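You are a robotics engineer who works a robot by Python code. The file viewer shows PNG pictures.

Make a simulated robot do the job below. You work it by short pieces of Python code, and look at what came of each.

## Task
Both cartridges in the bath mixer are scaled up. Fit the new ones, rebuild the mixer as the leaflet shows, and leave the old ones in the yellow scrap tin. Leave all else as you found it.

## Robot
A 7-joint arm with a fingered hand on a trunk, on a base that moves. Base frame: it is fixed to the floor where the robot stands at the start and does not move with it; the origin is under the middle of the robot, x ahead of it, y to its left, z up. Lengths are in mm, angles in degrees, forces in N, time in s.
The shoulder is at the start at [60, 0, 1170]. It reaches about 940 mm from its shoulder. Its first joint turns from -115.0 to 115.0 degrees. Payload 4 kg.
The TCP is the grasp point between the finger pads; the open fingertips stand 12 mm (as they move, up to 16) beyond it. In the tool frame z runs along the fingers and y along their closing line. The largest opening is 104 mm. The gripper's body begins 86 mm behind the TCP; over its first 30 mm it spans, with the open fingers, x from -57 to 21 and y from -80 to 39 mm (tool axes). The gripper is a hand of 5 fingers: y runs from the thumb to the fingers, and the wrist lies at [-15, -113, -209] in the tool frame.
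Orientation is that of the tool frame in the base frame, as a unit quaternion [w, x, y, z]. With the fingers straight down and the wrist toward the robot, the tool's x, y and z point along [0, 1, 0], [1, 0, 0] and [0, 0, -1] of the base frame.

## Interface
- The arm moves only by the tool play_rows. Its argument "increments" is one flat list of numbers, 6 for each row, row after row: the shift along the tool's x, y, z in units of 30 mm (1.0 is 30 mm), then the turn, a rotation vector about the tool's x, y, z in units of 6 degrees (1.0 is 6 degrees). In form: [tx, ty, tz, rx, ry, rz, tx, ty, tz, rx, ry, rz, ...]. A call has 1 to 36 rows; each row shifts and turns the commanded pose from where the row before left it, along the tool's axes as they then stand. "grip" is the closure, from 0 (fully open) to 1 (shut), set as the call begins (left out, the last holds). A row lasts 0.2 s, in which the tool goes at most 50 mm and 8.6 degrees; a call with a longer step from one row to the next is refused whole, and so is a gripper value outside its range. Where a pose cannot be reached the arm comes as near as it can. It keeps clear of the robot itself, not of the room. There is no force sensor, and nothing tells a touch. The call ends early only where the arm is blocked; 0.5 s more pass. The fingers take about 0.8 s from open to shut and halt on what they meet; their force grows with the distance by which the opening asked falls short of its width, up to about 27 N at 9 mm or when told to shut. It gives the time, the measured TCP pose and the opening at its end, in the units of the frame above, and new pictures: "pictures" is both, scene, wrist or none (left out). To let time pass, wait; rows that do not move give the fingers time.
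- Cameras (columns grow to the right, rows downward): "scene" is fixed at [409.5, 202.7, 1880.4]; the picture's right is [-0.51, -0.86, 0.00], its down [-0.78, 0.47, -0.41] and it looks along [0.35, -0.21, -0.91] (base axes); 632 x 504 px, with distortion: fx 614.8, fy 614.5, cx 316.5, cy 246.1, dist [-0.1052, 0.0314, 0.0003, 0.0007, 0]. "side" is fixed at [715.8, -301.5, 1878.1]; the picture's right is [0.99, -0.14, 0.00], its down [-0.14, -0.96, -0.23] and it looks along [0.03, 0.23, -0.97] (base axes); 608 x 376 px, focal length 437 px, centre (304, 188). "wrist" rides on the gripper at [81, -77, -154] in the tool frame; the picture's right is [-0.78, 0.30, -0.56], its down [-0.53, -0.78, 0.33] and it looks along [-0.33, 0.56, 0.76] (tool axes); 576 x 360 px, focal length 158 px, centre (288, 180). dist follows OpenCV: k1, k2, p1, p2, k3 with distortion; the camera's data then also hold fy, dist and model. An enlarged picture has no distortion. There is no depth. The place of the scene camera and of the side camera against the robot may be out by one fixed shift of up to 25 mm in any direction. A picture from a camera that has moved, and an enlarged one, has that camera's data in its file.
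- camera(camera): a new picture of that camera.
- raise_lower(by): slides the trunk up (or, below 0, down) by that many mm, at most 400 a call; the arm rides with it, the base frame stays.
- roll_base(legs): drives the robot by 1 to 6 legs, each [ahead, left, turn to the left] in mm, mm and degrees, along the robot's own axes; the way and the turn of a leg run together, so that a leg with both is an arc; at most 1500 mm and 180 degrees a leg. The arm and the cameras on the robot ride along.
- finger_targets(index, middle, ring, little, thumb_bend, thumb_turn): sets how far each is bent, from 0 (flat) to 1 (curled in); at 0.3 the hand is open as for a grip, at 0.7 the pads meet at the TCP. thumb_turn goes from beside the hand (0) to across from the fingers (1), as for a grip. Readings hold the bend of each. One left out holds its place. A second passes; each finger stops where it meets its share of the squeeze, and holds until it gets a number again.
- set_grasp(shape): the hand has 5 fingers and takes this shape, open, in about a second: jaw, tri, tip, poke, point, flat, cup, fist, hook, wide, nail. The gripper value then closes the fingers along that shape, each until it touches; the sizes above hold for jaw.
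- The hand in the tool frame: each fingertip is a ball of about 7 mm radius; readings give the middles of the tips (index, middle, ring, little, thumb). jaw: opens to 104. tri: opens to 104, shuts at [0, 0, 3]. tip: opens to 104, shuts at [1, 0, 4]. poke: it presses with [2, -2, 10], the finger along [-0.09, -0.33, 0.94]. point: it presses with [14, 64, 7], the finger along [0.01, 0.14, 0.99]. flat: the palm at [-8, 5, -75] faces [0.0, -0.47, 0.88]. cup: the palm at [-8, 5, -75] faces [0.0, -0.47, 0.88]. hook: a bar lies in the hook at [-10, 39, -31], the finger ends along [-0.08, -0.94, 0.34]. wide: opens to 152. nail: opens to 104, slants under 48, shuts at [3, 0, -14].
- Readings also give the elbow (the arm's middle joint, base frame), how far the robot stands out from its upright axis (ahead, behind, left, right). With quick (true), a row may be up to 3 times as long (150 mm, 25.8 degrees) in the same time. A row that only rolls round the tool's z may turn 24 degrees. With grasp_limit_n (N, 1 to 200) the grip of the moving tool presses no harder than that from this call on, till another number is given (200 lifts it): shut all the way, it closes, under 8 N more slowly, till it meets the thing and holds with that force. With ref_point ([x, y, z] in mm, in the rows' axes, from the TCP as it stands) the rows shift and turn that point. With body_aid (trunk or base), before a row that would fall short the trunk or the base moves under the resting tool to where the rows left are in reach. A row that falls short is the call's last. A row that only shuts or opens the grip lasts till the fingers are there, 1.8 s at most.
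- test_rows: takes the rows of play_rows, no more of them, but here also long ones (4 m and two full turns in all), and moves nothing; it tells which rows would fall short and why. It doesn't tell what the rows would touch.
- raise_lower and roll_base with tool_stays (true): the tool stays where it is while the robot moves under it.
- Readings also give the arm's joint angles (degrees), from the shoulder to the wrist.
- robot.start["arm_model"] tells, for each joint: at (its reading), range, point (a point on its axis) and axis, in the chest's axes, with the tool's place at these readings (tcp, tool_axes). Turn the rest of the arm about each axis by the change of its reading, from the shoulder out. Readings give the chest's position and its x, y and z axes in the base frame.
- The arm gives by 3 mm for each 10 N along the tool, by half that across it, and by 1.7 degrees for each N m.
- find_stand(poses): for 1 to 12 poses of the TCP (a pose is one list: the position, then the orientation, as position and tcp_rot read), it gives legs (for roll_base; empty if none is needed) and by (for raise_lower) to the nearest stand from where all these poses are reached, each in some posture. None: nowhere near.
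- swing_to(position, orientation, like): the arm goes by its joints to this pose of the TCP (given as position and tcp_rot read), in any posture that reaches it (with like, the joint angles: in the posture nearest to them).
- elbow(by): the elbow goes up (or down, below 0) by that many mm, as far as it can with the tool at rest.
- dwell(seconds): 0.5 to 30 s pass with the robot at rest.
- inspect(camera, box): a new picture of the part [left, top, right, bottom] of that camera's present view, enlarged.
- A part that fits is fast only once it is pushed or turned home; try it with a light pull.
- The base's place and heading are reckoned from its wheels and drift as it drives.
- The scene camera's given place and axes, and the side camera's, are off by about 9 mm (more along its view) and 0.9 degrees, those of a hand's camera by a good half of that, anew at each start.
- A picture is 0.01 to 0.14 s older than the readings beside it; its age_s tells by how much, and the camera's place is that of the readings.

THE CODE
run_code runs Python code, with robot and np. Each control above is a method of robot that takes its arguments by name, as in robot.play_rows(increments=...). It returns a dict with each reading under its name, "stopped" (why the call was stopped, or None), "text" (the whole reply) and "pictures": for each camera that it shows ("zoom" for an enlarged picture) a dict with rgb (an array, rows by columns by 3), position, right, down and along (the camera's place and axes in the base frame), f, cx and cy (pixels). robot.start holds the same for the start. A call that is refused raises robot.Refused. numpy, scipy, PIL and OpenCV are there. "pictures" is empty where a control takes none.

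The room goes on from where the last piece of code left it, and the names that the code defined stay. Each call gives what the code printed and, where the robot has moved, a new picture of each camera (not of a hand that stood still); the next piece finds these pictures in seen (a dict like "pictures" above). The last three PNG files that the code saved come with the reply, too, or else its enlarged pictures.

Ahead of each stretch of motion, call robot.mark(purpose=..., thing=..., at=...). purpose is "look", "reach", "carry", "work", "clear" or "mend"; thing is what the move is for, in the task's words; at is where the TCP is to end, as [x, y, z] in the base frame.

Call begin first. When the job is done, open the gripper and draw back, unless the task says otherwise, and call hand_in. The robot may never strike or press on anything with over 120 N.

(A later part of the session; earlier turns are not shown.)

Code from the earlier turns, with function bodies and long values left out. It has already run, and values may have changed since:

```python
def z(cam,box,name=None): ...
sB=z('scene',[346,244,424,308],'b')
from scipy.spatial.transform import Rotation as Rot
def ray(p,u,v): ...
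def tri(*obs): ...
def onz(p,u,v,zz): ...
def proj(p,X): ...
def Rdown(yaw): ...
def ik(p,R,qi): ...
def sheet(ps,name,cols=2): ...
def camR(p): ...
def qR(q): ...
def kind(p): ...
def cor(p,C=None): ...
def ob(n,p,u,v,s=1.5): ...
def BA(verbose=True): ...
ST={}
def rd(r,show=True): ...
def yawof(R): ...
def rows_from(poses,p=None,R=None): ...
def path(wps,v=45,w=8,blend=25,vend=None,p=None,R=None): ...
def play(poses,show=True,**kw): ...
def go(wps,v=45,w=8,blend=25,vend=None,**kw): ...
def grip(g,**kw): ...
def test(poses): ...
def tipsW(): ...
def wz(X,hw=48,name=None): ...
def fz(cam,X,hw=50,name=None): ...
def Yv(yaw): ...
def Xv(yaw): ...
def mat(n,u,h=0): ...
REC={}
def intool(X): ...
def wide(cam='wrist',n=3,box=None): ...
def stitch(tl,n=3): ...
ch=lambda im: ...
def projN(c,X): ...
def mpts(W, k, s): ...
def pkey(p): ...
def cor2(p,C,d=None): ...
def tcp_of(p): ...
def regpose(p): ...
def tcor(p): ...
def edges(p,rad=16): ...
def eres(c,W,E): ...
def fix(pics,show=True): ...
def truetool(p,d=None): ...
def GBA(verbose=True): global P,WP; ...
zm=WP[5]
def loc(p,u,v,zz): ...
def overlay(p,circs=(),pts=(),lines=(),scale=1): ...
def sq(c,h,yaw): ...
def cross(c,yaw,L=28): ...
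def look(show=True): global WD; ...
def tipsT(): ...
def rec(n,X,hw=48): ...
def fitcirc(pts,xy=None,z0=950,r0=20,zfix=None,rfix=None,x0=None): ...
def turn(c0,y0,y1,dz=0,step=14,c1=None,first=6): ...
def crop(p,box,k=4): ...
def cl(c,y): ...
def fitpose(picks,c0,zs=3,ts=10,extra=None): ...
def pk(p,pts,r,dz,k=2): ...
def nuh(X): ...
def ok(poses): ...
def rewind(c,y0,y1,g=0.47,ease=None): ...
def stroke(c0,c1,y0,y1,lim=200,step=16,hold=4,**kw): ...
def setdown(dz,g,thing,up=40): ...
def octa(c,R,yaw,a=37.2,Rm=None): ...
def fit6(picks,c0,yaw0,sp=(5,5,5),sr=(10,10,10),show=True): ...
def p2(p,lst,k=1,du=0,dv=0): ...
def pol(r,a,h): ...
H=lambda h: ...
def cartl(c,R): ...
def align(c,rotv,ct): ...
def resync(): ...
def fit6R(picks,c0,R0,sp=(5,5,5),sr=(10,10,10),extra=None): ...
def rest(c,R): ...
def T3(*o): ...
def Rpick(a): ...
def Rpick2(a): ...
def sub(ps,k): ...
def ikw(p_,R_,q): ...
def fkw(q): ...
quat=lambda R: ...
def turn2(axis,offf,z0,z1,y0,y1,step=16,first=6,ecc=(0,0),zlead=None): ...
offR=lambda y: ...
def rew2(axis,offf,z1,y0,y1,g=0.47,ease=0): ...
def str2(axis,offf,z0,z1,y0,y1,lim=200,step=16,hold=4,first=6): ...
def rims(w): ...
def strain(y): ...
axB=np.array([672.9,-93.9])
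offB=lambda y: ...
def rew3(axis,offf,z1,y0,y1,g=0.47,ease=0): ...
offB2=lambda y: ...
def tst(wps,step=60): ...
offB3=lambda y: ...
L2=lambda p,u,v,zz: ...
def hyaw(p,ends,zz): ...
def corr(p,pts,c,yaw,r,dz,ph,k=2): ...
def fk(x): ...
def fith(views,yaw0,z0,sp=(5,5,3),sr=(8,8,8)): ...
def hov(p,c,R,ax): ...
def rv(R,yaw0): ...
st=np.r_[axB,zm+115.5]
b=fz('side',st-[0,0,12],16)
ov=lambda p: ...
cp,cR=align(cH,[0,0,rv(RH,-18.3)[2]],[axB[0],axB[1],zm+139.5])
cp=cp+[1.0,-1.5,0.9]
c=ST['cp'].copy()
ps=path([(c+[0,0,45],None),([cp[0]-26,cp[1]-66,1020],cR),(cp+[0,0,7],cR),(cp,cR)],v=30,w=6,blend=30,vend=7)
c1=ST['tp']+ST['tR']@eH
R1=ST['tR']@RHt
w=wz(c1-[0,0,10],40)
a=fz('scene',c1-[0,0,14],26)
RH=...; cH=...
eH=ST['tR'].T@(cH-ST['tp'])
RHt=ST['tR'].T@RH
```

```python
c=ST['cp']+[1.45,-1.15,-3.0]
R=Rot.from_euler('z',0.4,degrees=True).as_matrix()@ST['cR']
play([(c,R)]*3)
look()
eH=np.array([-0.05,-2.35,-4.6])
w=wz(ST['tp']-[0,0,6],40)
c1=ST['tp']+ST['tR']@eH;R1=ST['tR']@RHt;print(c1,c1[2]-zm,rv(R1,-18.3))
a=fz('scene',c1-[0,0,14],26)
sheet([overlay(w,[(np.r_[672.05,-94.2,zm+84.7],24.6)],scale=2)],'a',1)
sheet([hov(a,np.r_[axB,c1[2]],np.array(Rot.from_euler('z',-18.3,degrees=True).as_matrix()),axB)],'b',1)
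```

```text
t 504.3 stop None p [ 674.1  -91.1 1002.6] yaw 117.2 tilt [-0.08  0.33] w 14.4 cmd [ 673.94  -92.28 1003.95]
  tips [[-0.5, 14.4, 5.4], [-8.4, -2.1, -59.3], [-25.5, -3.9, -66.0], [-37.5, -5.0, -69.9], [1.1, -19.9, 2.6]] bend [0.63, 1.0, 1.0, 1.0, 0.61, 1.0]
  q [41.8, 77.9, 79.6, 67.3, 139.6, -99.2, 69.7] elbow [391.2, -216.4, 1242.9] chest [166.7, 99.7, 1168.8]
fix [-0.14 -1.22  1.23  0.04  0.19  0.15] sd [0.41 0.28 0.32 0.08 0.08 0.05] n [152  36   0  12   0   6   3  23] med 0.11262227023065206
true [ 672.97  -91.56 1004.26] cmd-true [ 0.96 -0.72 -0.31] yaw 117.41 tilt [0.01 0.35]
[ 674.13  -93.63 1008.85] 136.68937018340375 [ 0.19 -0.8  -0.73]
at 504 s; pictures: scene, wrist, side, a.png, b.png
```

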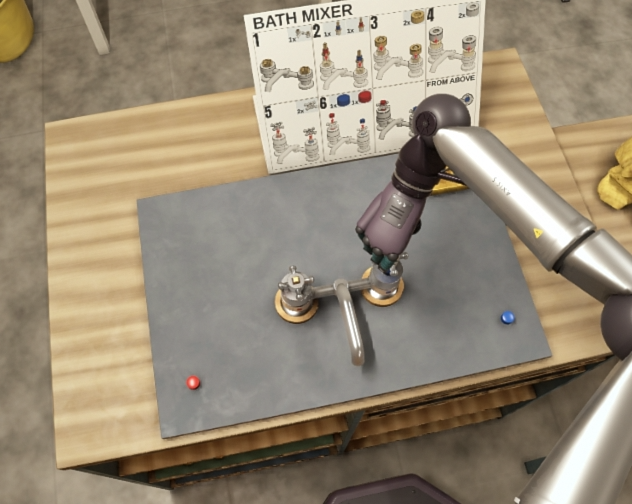

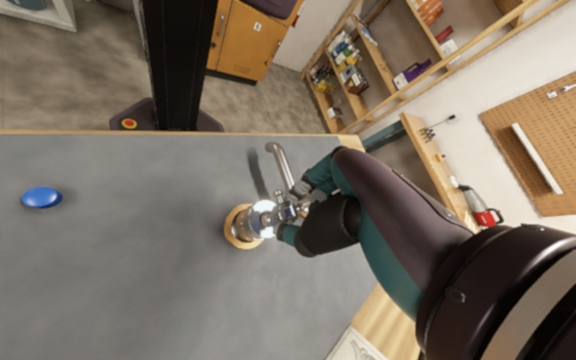

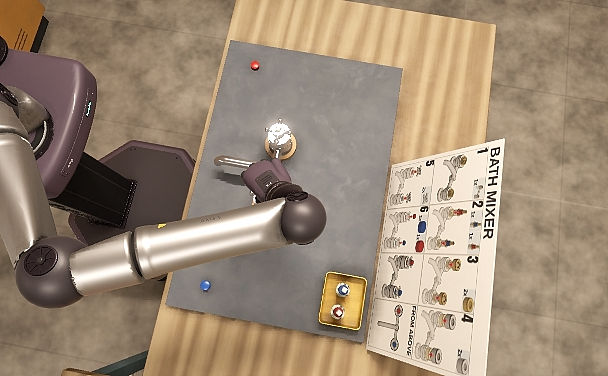

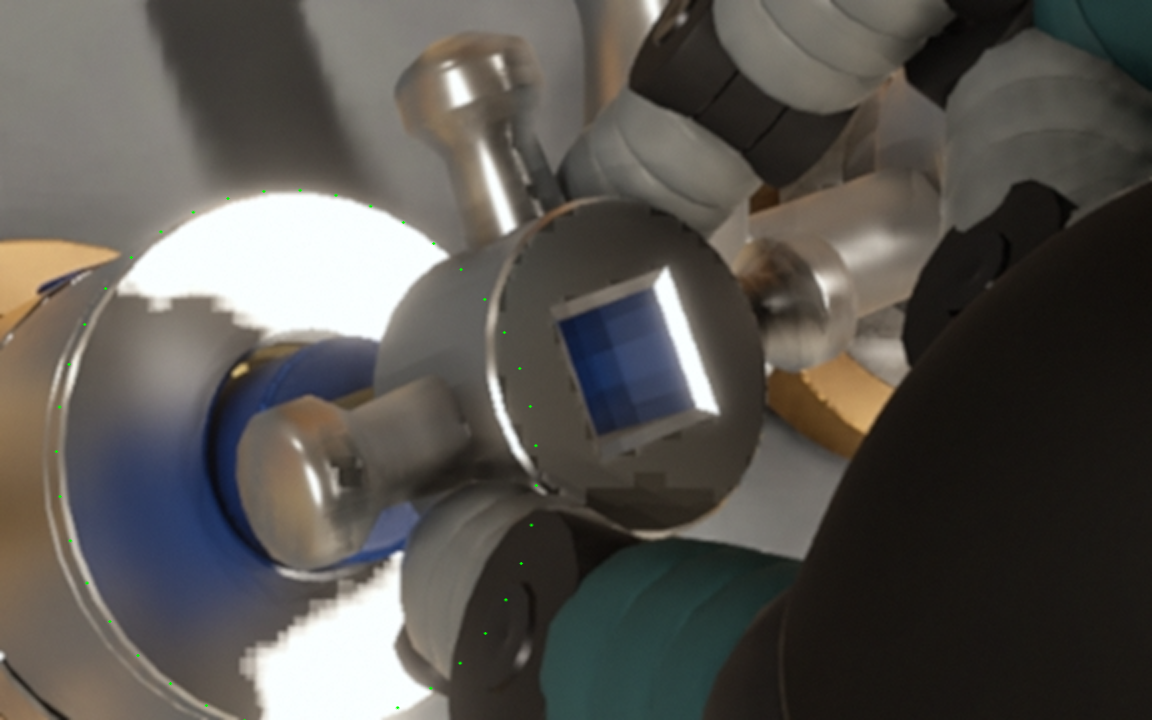

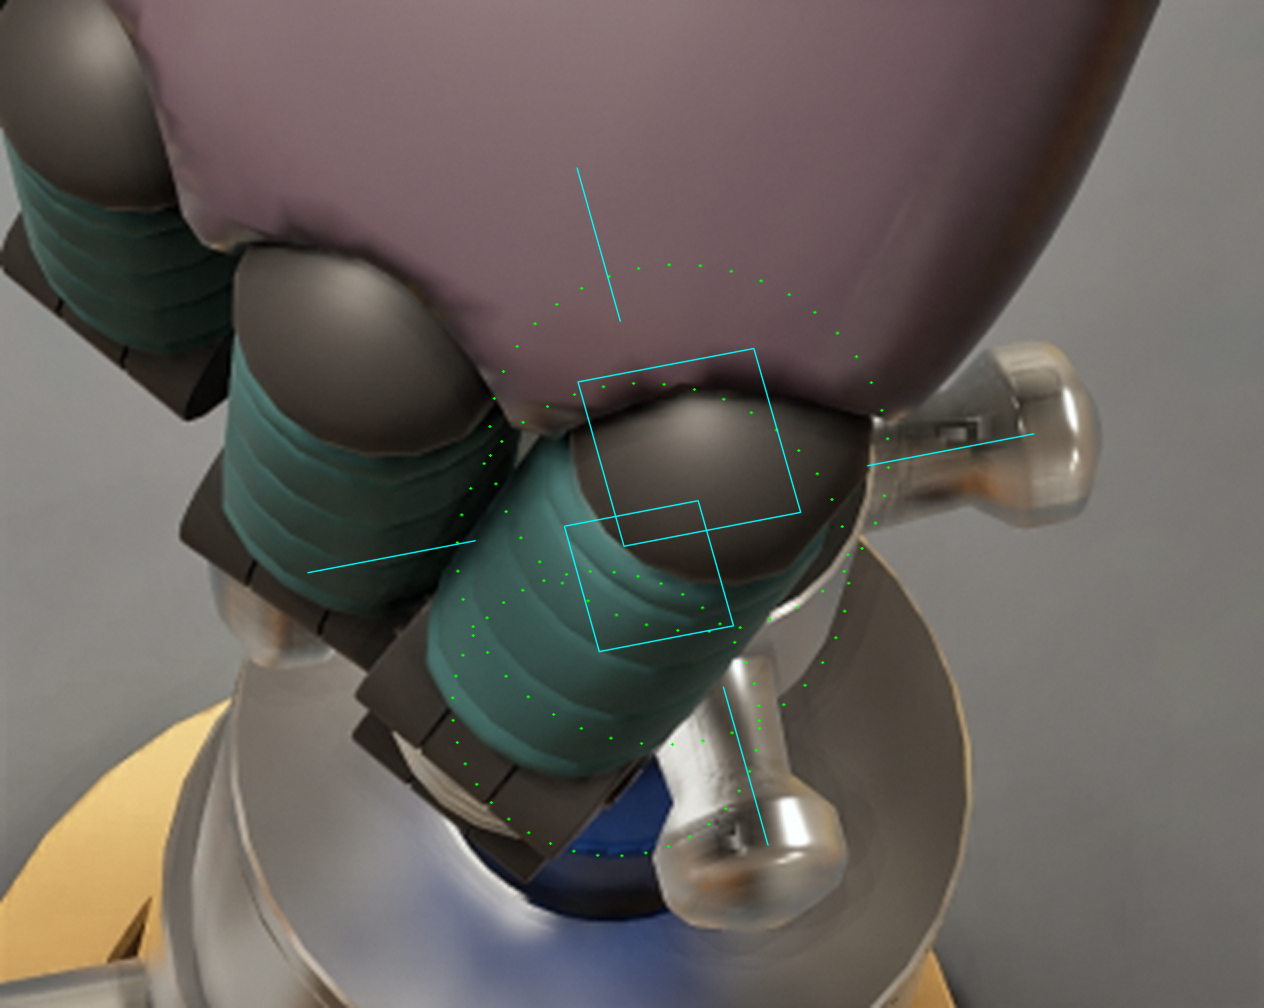

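```python
c=ST['cp']+[-0.45,-0.5,0]
ps=[(c-[0,0,d],ST['cR']) for d in (2,5,8.5,12)];ok(ps);play(ps)
z1=ST['p'][2];print('lag',ST['p']-ST['cp'])
assert ST['p'][2]-ST['cp'][2]<1.2
robot.mark(purpose='work',thing='blue side handle',at=[672,-92,977.5])
c=ST['cp'].copy()
ps=[(c-[0,0,d],ST['cR']) for d in (4,8.5,12.5,16,18.8,18.8)];ok(ps);play(ps)
look()
c1=ST['tp']+ST['tR']@eH;R1=ST['tR']@RHt;print(c1,c1[2]-zm,rv(R1,-18.3))
w=wz(c1-[0,0,6],40)
sheet([hov(w,c1,R1,axB+[0.83,0.29])],'a',1)
sheet([REC['hanB']['w'],w],'c',2)
```

```text
t 505.7 stop None p [674.1 -90.7 991. ] yaw 117.2 tilt [-0.19  0.31] w 14.4 cmd [673.49 -92.78 991.95]
  tips [[-0.5, 14.4, 5.4], [-8.4, -2.1, -59.3], [-25.5, -3.9, -66.0], [-37.5, -5.0, -69.9], [1.1, -19.9, 2.6]] bend [0.63, 1.0, 1.0, 1.0, 0.61, 1.0]
  q [41.9, 78.8, 78.9, 67.5, 138.9, -98.3, 69.1] elbow [388.2, -220.0, 1236.2] chest [166.6, 99.8, 1168.8]
lag [ 0.61  2.08 -0.95]
t 507.2 stop None p [673.2 -92.  977.9] yaw 117.1 tilt [-0.05  0.22] w 14.5 cmd [673.49 -92.78 973.15]
  tips [[0.4, 15.6, 4.9], [-8.4, -2.1, -59.3], [-25.5, -3.9, -66.0], [-37.5, -5.0, -69.9], [0.1, -19.1, 2.6]] bend [0.62, 1.0, 1.0, 1.0, 0.61, 1.0]
  q [41.6, 80.0, 78.0, 67.3, 138.2, -97.3, 68.3] elbow [391.3, -213.3, 1230.2] chest [164.8, 98.6, 1168.5]
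fix [ 0.06 -1.04  1.26 -0.04  0.18  0.08] sd [0.34 0.25 0.28 0.07 0.07 0.05] n [141  29   0  16   0   6   2  23] med 0.11709403285077391
true [672.66 -93.15 977.97] cmd-true [ 0.83  0.37 -4.81] yaw 117.40 tilt [0.08 0.34]
[673.81 -95.22 982.56] 110.39103265175856 [ 0.26 -0.81 -0.74]
at 507 s; pictures: scene, wrist, side, a.png, c.png
```

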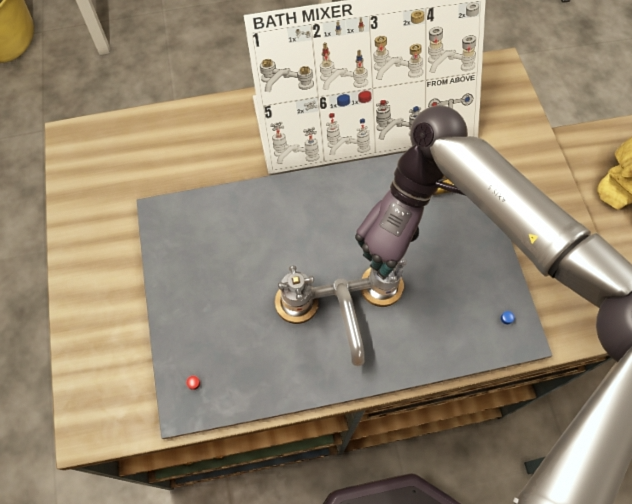

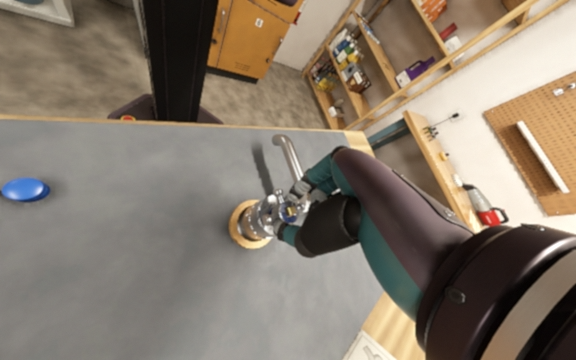

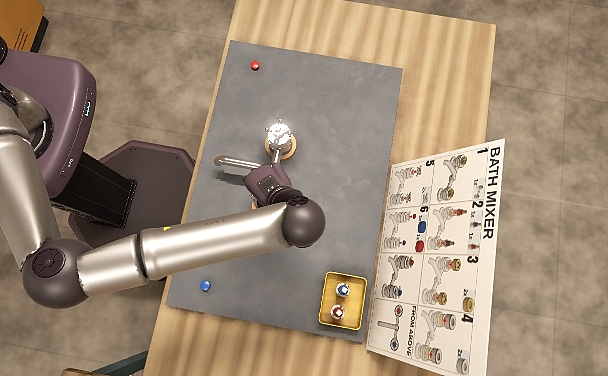

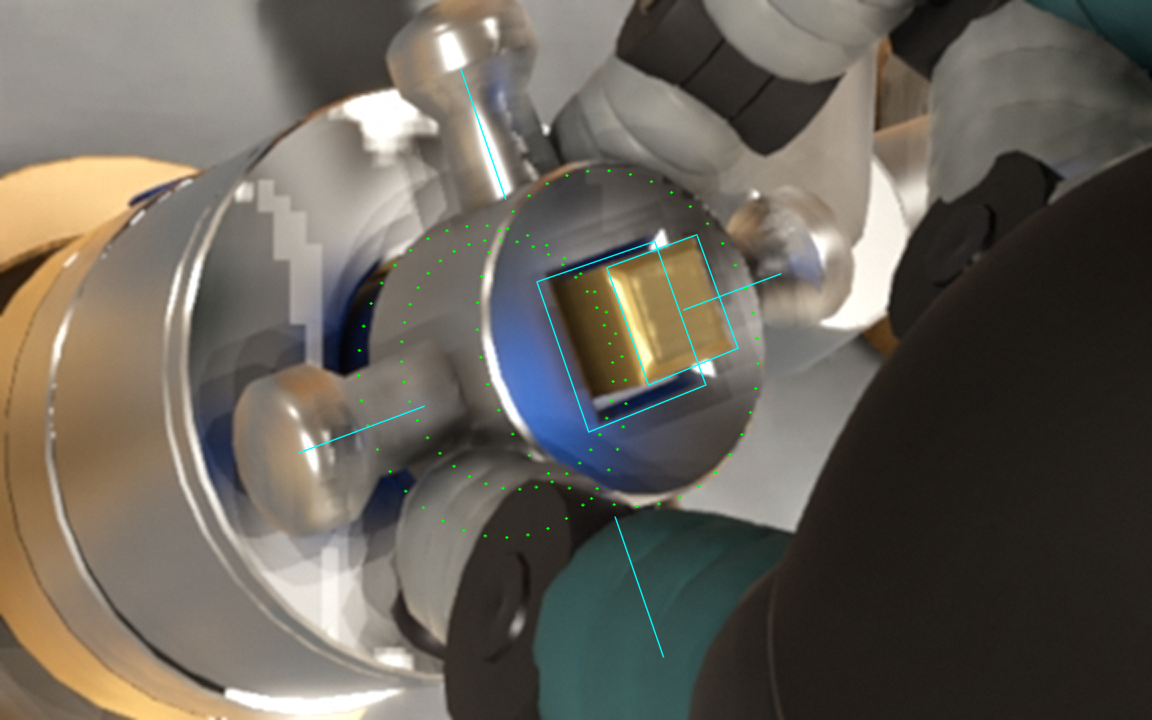

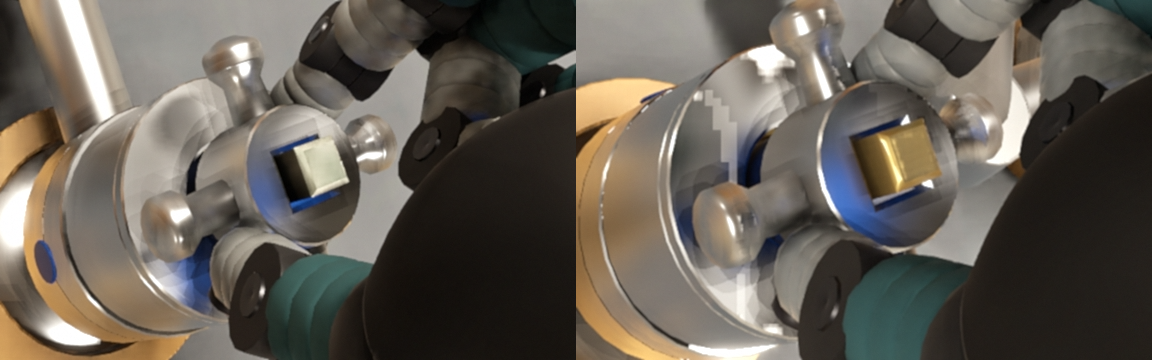

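```python
caB=np.array([515.1,-250.0,zm+9]);caR=np.array([682.,264,zm+9])
PB=[fz('scene',caB,14),fz('side',caB,12)];PR=[fz('scene',caR,14),fz('side',caR,12)]
sheet([overlay(p,[(caB,10.5),(caB-[0,0,9],10.5)],[caB]) for p in PB]+[overlay(p,[(caR,10.5),(caR-[0,0,9],10.5)],[caR]) for p in PR],'a',2)
sheet([REC['capR']['w'],REC['capB']['w'],REC['capB']['wup'],REC['capB']['wput']],'b',2)
c=ST['cp'];y=55
tst([(c,117),(c+[0,0,45],117),([540,-225,980],y),([515,-250,910],y),([515,-250,883],y),([515,-250,950],y),([640,-125,1020],y),([673,-94,1010],y),([673,-94,990],y),([673,-94,1030],y),([682,220,1020],y),([682,264,910],y),([682,264,883],y),([682,264,950],y),([710,100,1020],y),([721,49,1010],y),([721,49,990],y),([721,49,1080],y)],45)
```

```text
18 every row is in reach
at 507 s; pictures: scene, wrist, side, a.png, b.png
```

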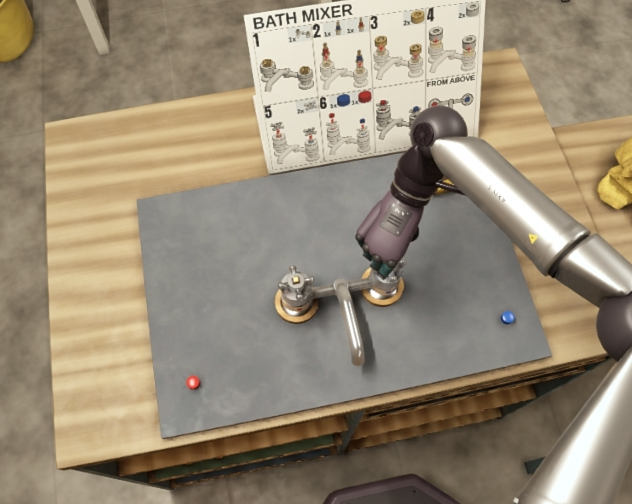

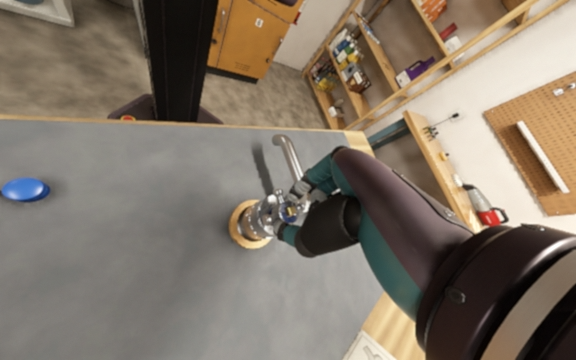

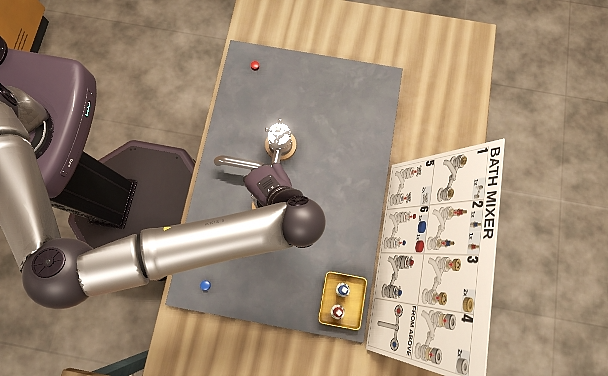

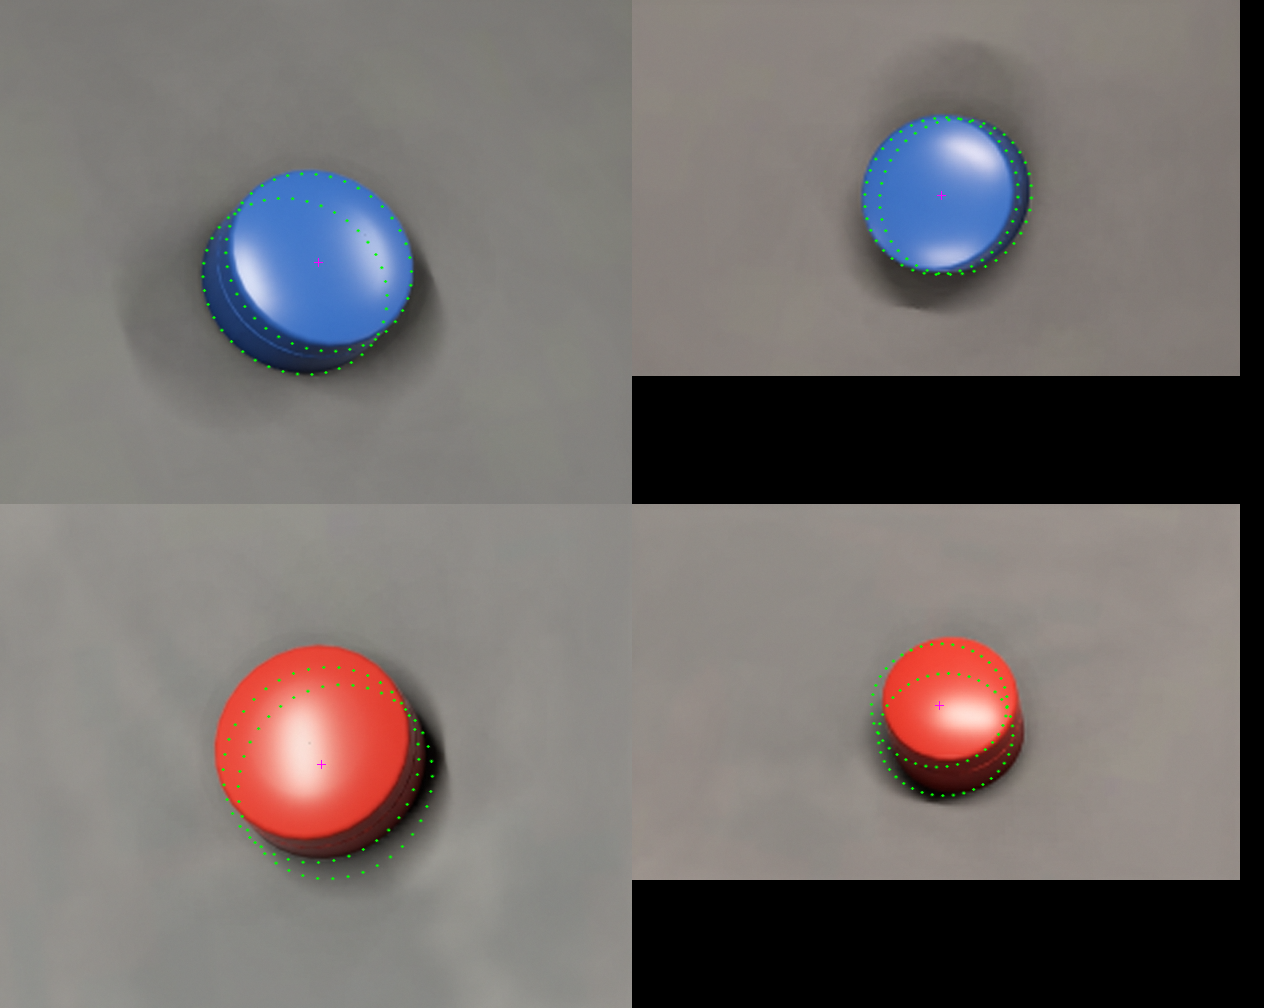

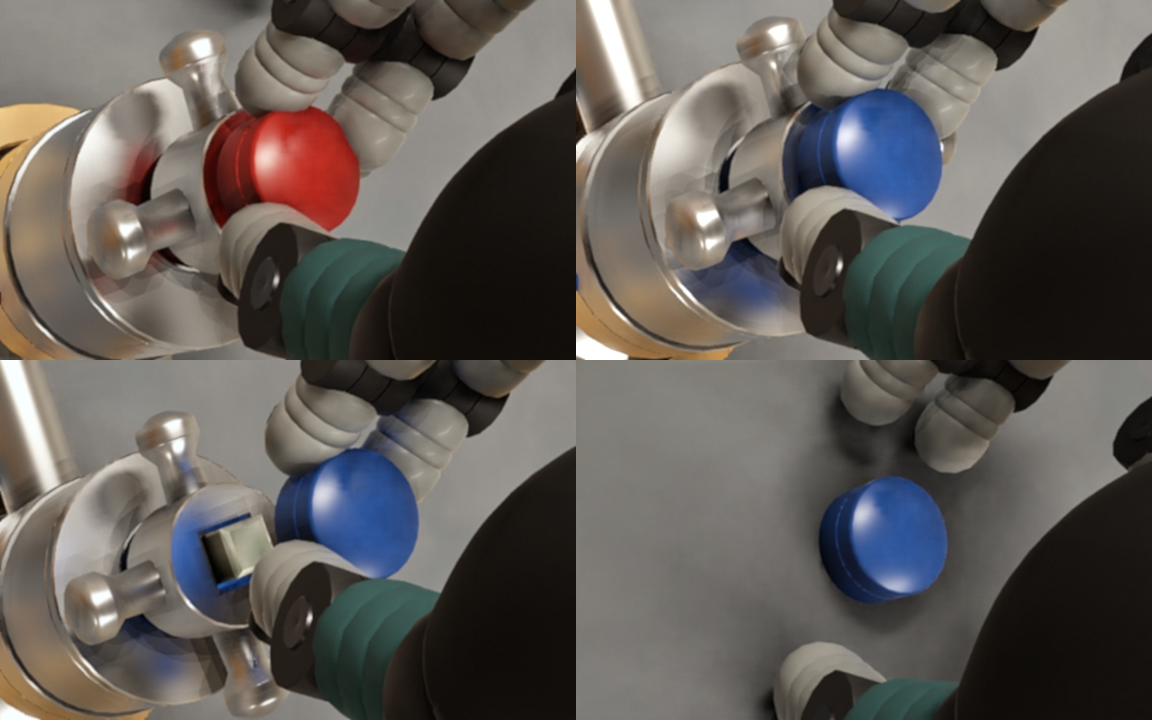

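```python
q1=loc(PR[0],312,741-504,zm+9.8);q2=loc(PR[1],950-632,698-504,zm+9.8);print(q1,q2);caR=np.r_[(q1+q2)[:2]/2,zm+9.8]
q1=loc(PB[0],321,258,zm+9.8);q2=loc(PB[1],939-632,193,zm+9.8);print(q1,q2);caB=np.r_[(q1+q2)[:2]/2,zm+9.8]
Y3=55
robot.mark(purpose='clear',thing='blue side handle',at=[673,-93,1012])
c=ST['cp']+[0,0,4.5]
play([(c,ST['cR'])]*3,grip=0.55,show=False)
robot.mark(purpose='reach',thing='blue cap',at=[caB[0],caB[1],zm+11.5])
tgt=np.array([caB[0],caB[1],zm+32])+[0.8,0.5,1]
ps=path([([c[0],c[1],1022],None),([575,-190,1000],78),([tgt[0]+3,tgt[1]+3,940],Y3),(tgt,Y3)],v=42,w=8,blend=30)
ok(ps);play(ps)
look()
w=wz(caB,36);a=fz('scene',caB+[0,0,8],26)
sheet([overlay(w,[(caB,10.3),(caB-[0,0,9.8],10.5)],[caB],scale=2)],'a',1)
a2=fz('scene',np.r_[axB,zm+95],34);b2=fz('side',np.r_[axB,zm+95],28)
sheet([overlay(a,[(caB,10.3)],list(tipsT()[[0,4]])),a2,b2,sB],'b',2)
```

```text
[684.49 263.69 881.96] [683.87 264.46 881.96]
[ 515.21 -250.19  881.96] [ 515.03 -249.7   881.96]
t 511.4 stop None p [ 516.4 -249.1  903.8] yaw 55.4 tilt [0.25 0.04] w 47.0 cmd [ 515.92 -249.44  905.16]
  tips [[0.3, 30.6, 4.4], [-8.8, -2.9, -47.2], [-24.2, -6.5, -55.2], [-35.4, -8.0, -62.4], [-0.4, -31.2, 2.5]] bend [0.51, 0.93, 0.95, 0.96, 0.52, 1.0]
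  q [84.4, 81.5, 72.0, 89.2, 138.3, -65.0, 93.5] elbow [146.2, -255.3, 1218.9] chest [163.1, 99.0, 1168.7]
fix [-0.57 -0.34 -0.54  0.2  -0.07 -0.05] sd [0.08 0.08 0.39 0.04 0.06 0.02] n [131  24  84  80   0  16  19  21] med 0.13399744026018437
true [ 514.81 -250.9   902.88] cmd-true [1.11 1.46 2.28] yaw 55.53 tilt [ 0.13 -0.19]
at 511 s; pictures: scene, wrist, side, a.png, b.png
```

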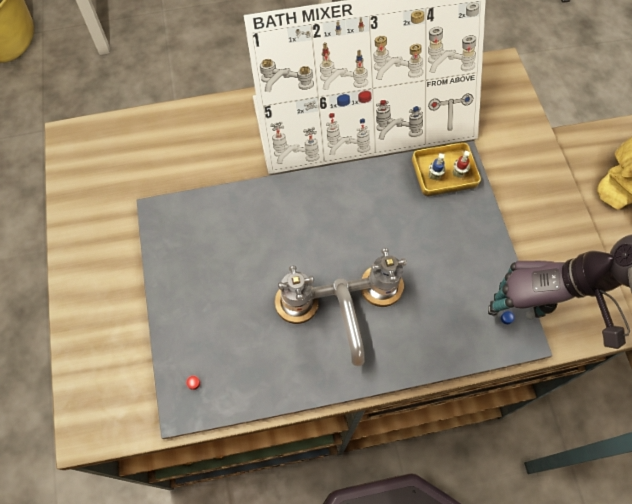

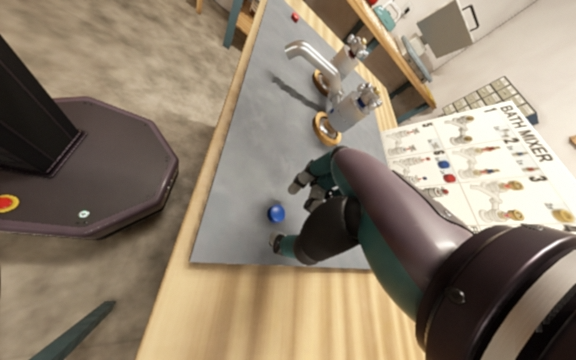

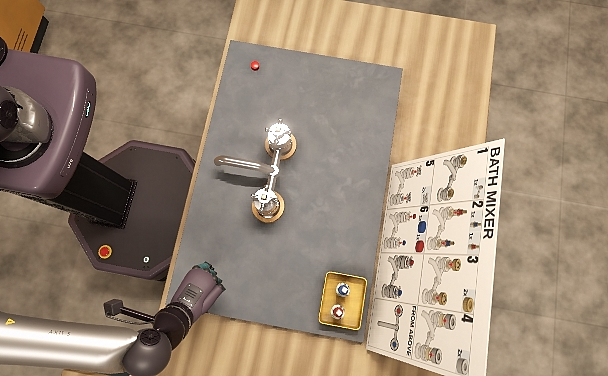

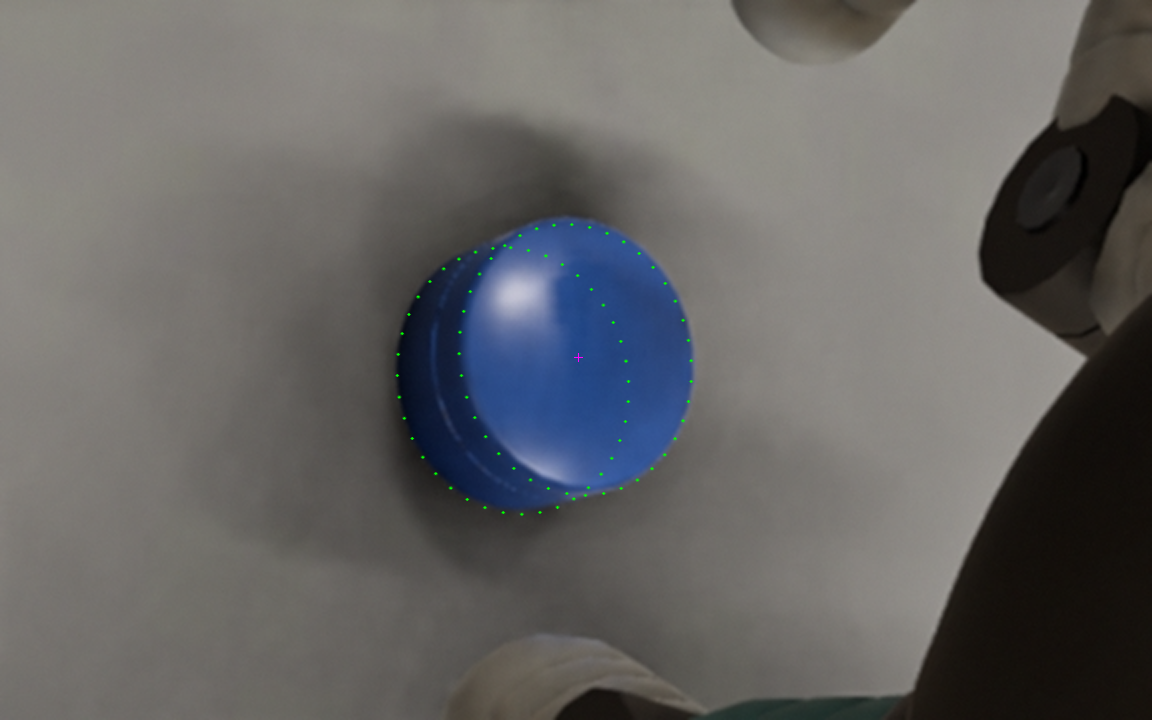

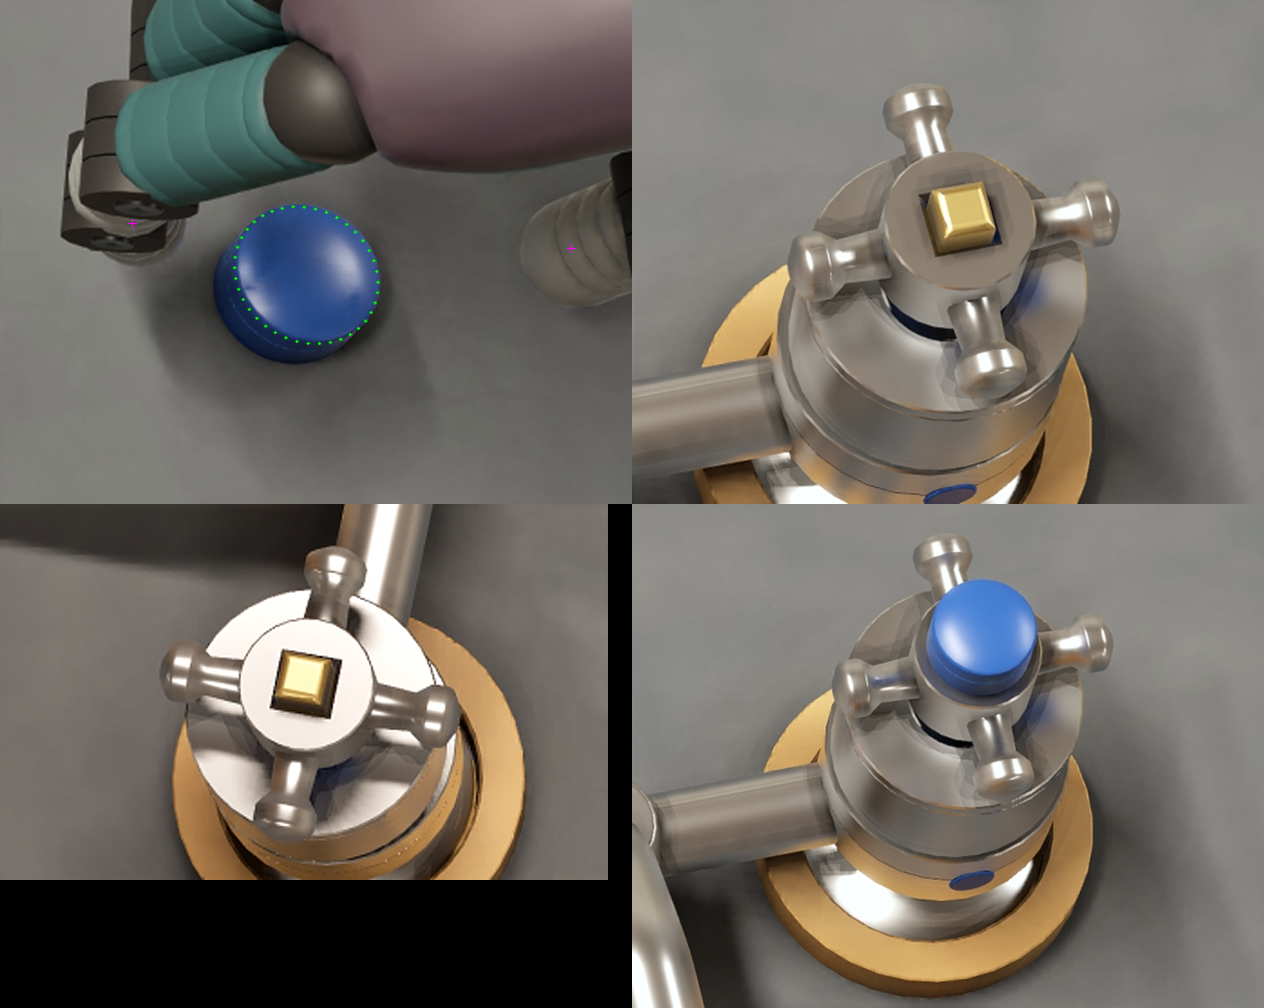

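```python
off=ST['cp']-ST['tp'];off[2]=1.8
cb=loc(w,579/2,352/2,zm+9.8);print(cb)
gp=np.r_[cb[:2],zm+11.8]+Yv(Y3)*1.0+off
ps=path([(np.r_[gp[:2],gp[2]+12],None),(gp,None)],v=10,blend=4,vend=7);ok(ps);play(ps,grip=0.62)
look()
w0=wz(caB,36);a0=fz('scene',caB,22)
print('cap in tool',ST['tR'].T@(caB-ST['tp']))
sheet([overlay(w0,[(caB,10.3),(caB-[0,0,9.8],10.5)],[caB]+list(tipsT()[[0,4]])),overlay(a0,[(caB,10.3)],list(tipsT()[[0,4]]))],'a',2)
```

```text
[ 515.32 -249.63  881.96]
t 512.5 stop None p [ 517.4 -246.4  885.2] yaw 55.4 tilt [0.25 0.04] w 40.0 cmd [ 517.   -247.35  885.76]
  tips [[0.7, 25.4, 4.1], [-9.2, -4.5, -47.0], [-24.2, -6.5, -55.2], [-35.4, -8.0, -62.4], [-0.3, -27.0, 3.0]] bend [0.55, 0.93, 0.95, 0.96, 0.55, 1.0]
  q [83.7, 83.2, 70.5, 88.9, 137.2, -63.4, 92.9] elbow [144.8, -260.1, 1211.3] chest [163.1, 98.9, 1168.7]
fix [-0.93  0.15 -1.79  0.12 -0.09  0.04] sd [0.07 0.07 0.34 0.04 0.06 0.02] n [118  21  87  81   3  21  21  20] med 0.1424704574313897
true [ 516.43 -248.6   883.35] cmd-true [0.57 1.25 2.41] yaw 55.55 tilt [ 0.13 -0.16]
cap in tool [ 0.33 -1.85  1.38]
at 512 s; pictures: scene, wrist, side, a.png
```

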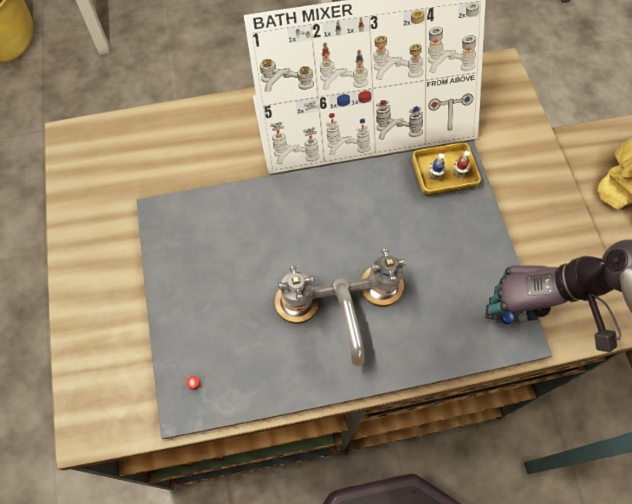

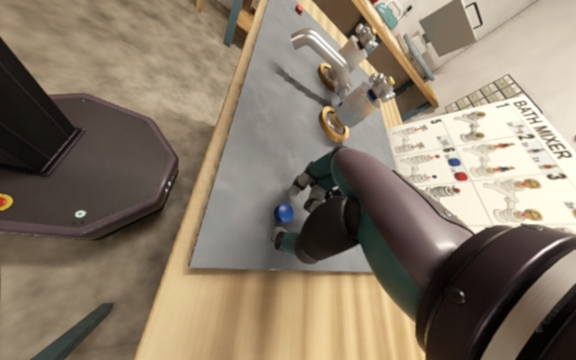

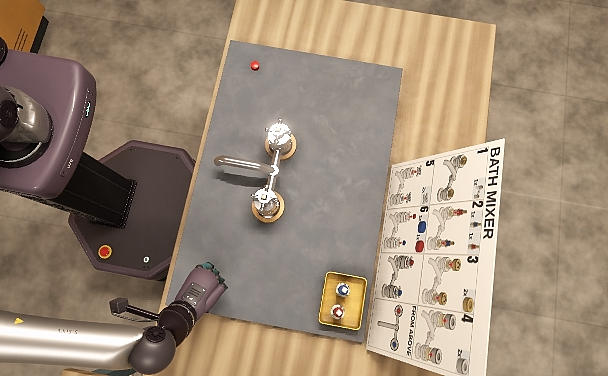

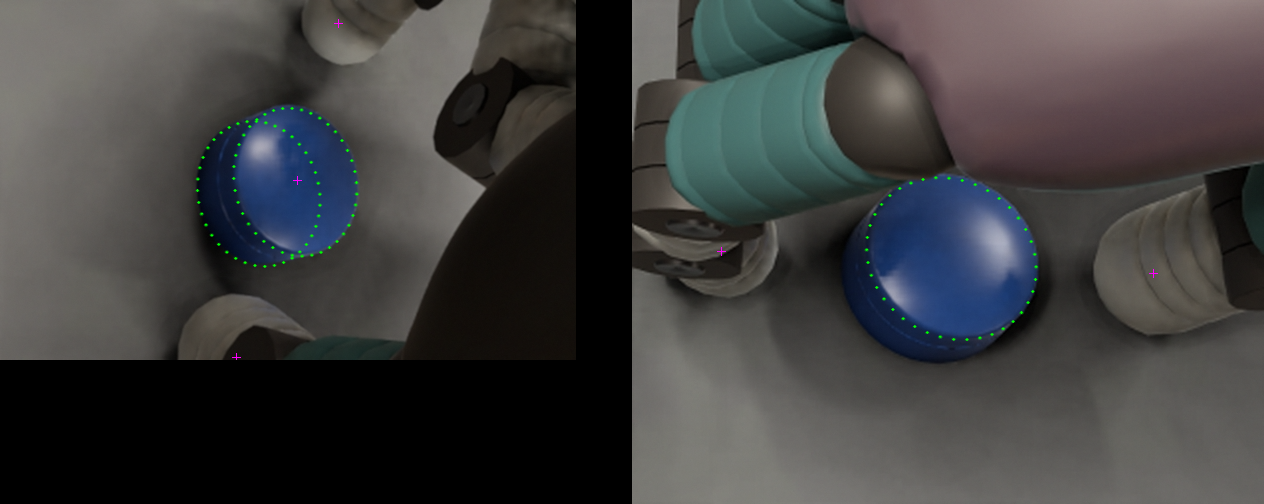

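```python
play([(ST['cp'],ST['cR'])]*4,grip=1.0,grasp_limit_n=7)
look()
w=wz(caB,36);a=fz('scene',caB,22)
sheet([overlay(w,[(caB,10.3),(caB-[0,0,9.8],10.5)],[caB]+list(tipsT()[[0,4]])),overlay(a,[(caB,10.3)],list(tipsT()[[0,4]]))],'a',2)
```

```text
t 515.2 stop None p [ 517.6 -245.9  885. ] yaw 55.4 tilt [0.25 0.04] w 17.1 cmd [ 517.   -247.35  885.76]
  tips [[-0.6, 14.1, 3.9], [-8.4, -3.3, -58.0], [-25.2, -7.2, -63.8], [-36.1, -6.9, -68.7], [0.3, -16.7, 2.8]] bend [0.64, 1.0, 1.0, 1.0, 0.63, 1.0]
  q [83.7, 83.2, 70.4, 89.0, 137.2, -63.3, 93.0] elbow [144.8, -260.1, 1211.3] chest [163.1, 99.0, 1168.7]
fix [-0.4  -1.48 -0.41  0.09 -0.14 -0.11] sd [0.07 0.07 0.34 0.04 0.06 0.02] n [118  21  87  78   2  21  21  20] med 0.14671666576528103
true [ 516.59 -248.1   883.12] cmd-true [0.41 0.75 2.64] yaw 55.53 tilt [ 0.14 -0.2 ]
at 515 s; pictures: scene, wrist, side, a.png
```

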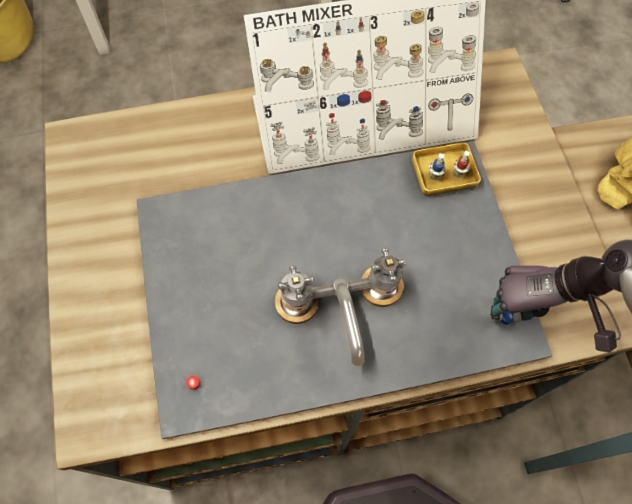

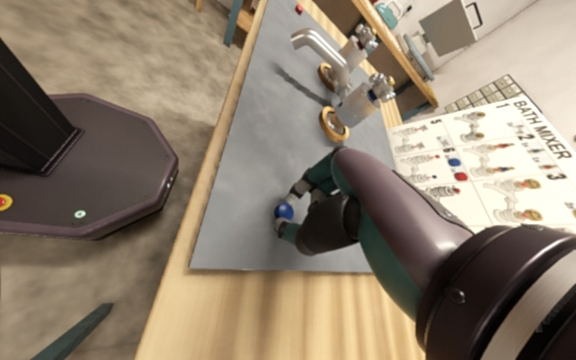

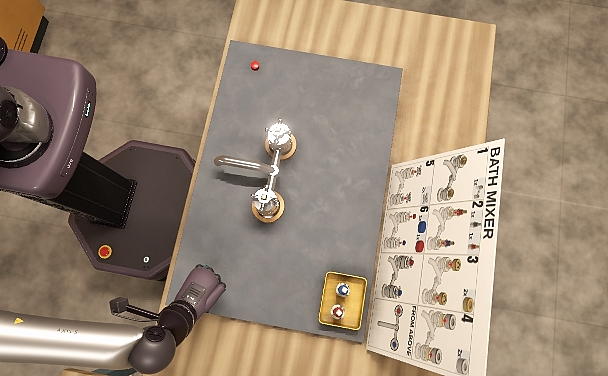

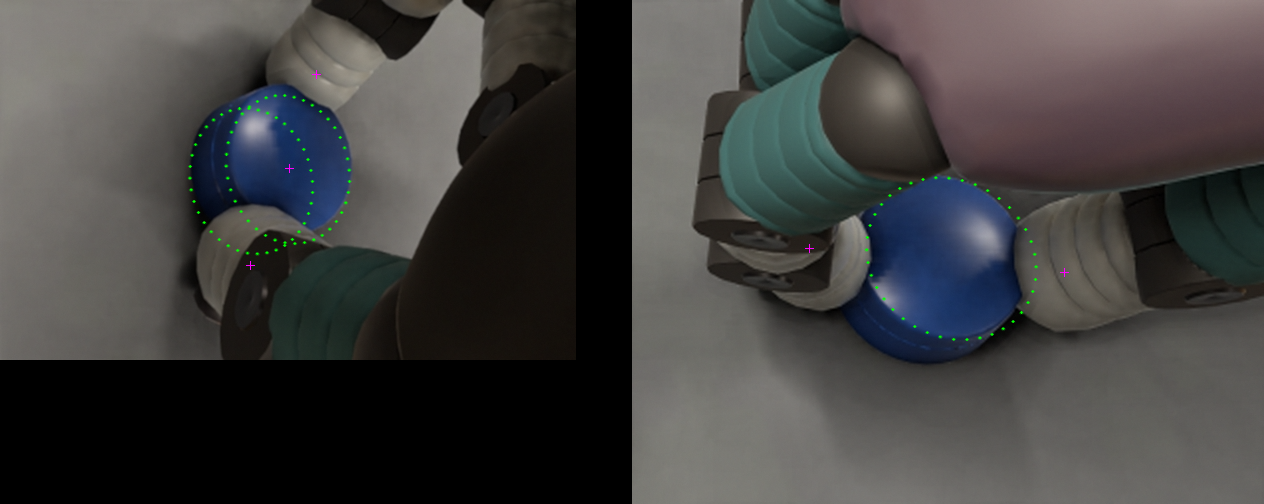

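```python
robot.mark(purpose='carry',thing='blue cap',at=[axB[0],axB[1],zm+122])
eC=np.array([0.2,-1.3,1.2])
tp=np.r_[axB,zm+131.5]-np.r_[(Rdown(Y3)@eC)[:2],0]
cp=tp+[1.0,0.0,1.0]
c=ST['cp'].copy()
ps=path([(c+[0,0,40],None),([cp[0]-45,cp[1]-45,1020],None),(cp+[0,0,9],None),(cp,None)],v=30,w=6,blend=30,vend=7)
ok(ps);play(ps)
look()
c1=ST['tp']+ST['tR']@eC;print(c1,c1[2]-zm)
w=wz(c1-[0,0,10],36);a=fz('scene',c1-[0,0,10],22)
def cov(p,c,ax,R=np.eye(3)): return overlay(p,[(c,10.3,R),(c-R[:,2]*9.8,10.5,R),(np.r_[ax,zm+110.3],12.7)],[],sq(np.r_[ax,zm+115.5],4.5,-18.3)+sq(np.r_[ax,zm+110.3],5.8,-18.3),scale=2)
sheet([cov(w,c1,axB)],'a',1);sheet([cov(a,c1,axB)],'b',1)
```

```text
t 518.4 stop None p [ 675.2  -91.  1003.6] yaw 55.4 tilt [0.14 0.08] w 17.0 cmd [ 674.81  -92.95 1004.66]
  tips [[-0.6, 14.1, 3.9], [-7.7, -1.9, -59.3], [-25.3, -4.4, -66.3], [-37.0, -6.6, -71.2], [0.6, -16.0, 3.0]] bend [0.64, 1.0, 1.0, 1.0, 0.63, 1.0]
  q [60.6, 70.2, 77.2, 91.7, 142.5, -54.9, 119.2] elbow [282.4, -242.5, 1292.7] chest [164.9, 99.1, 1172.7]
fix [ 0.1  -0.28  0.37 -0.01 -0.02 -0.02] sd [0.21 0.31 0.38 0.06 0.05 0.02] n [131  29   0 158  10   5   7  23] med 0.10198704105538073
true [ 673.5   -93.03 1004.09] cmd-true [1.31 0.08 0.57] yaw 55.56 tilt [ 0.03 -0.08]
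[ 672.6   -93.99 1002.89] 130.7271925674911
at 518 s; pictures: scene, wrist, side, a.png, b.png
```

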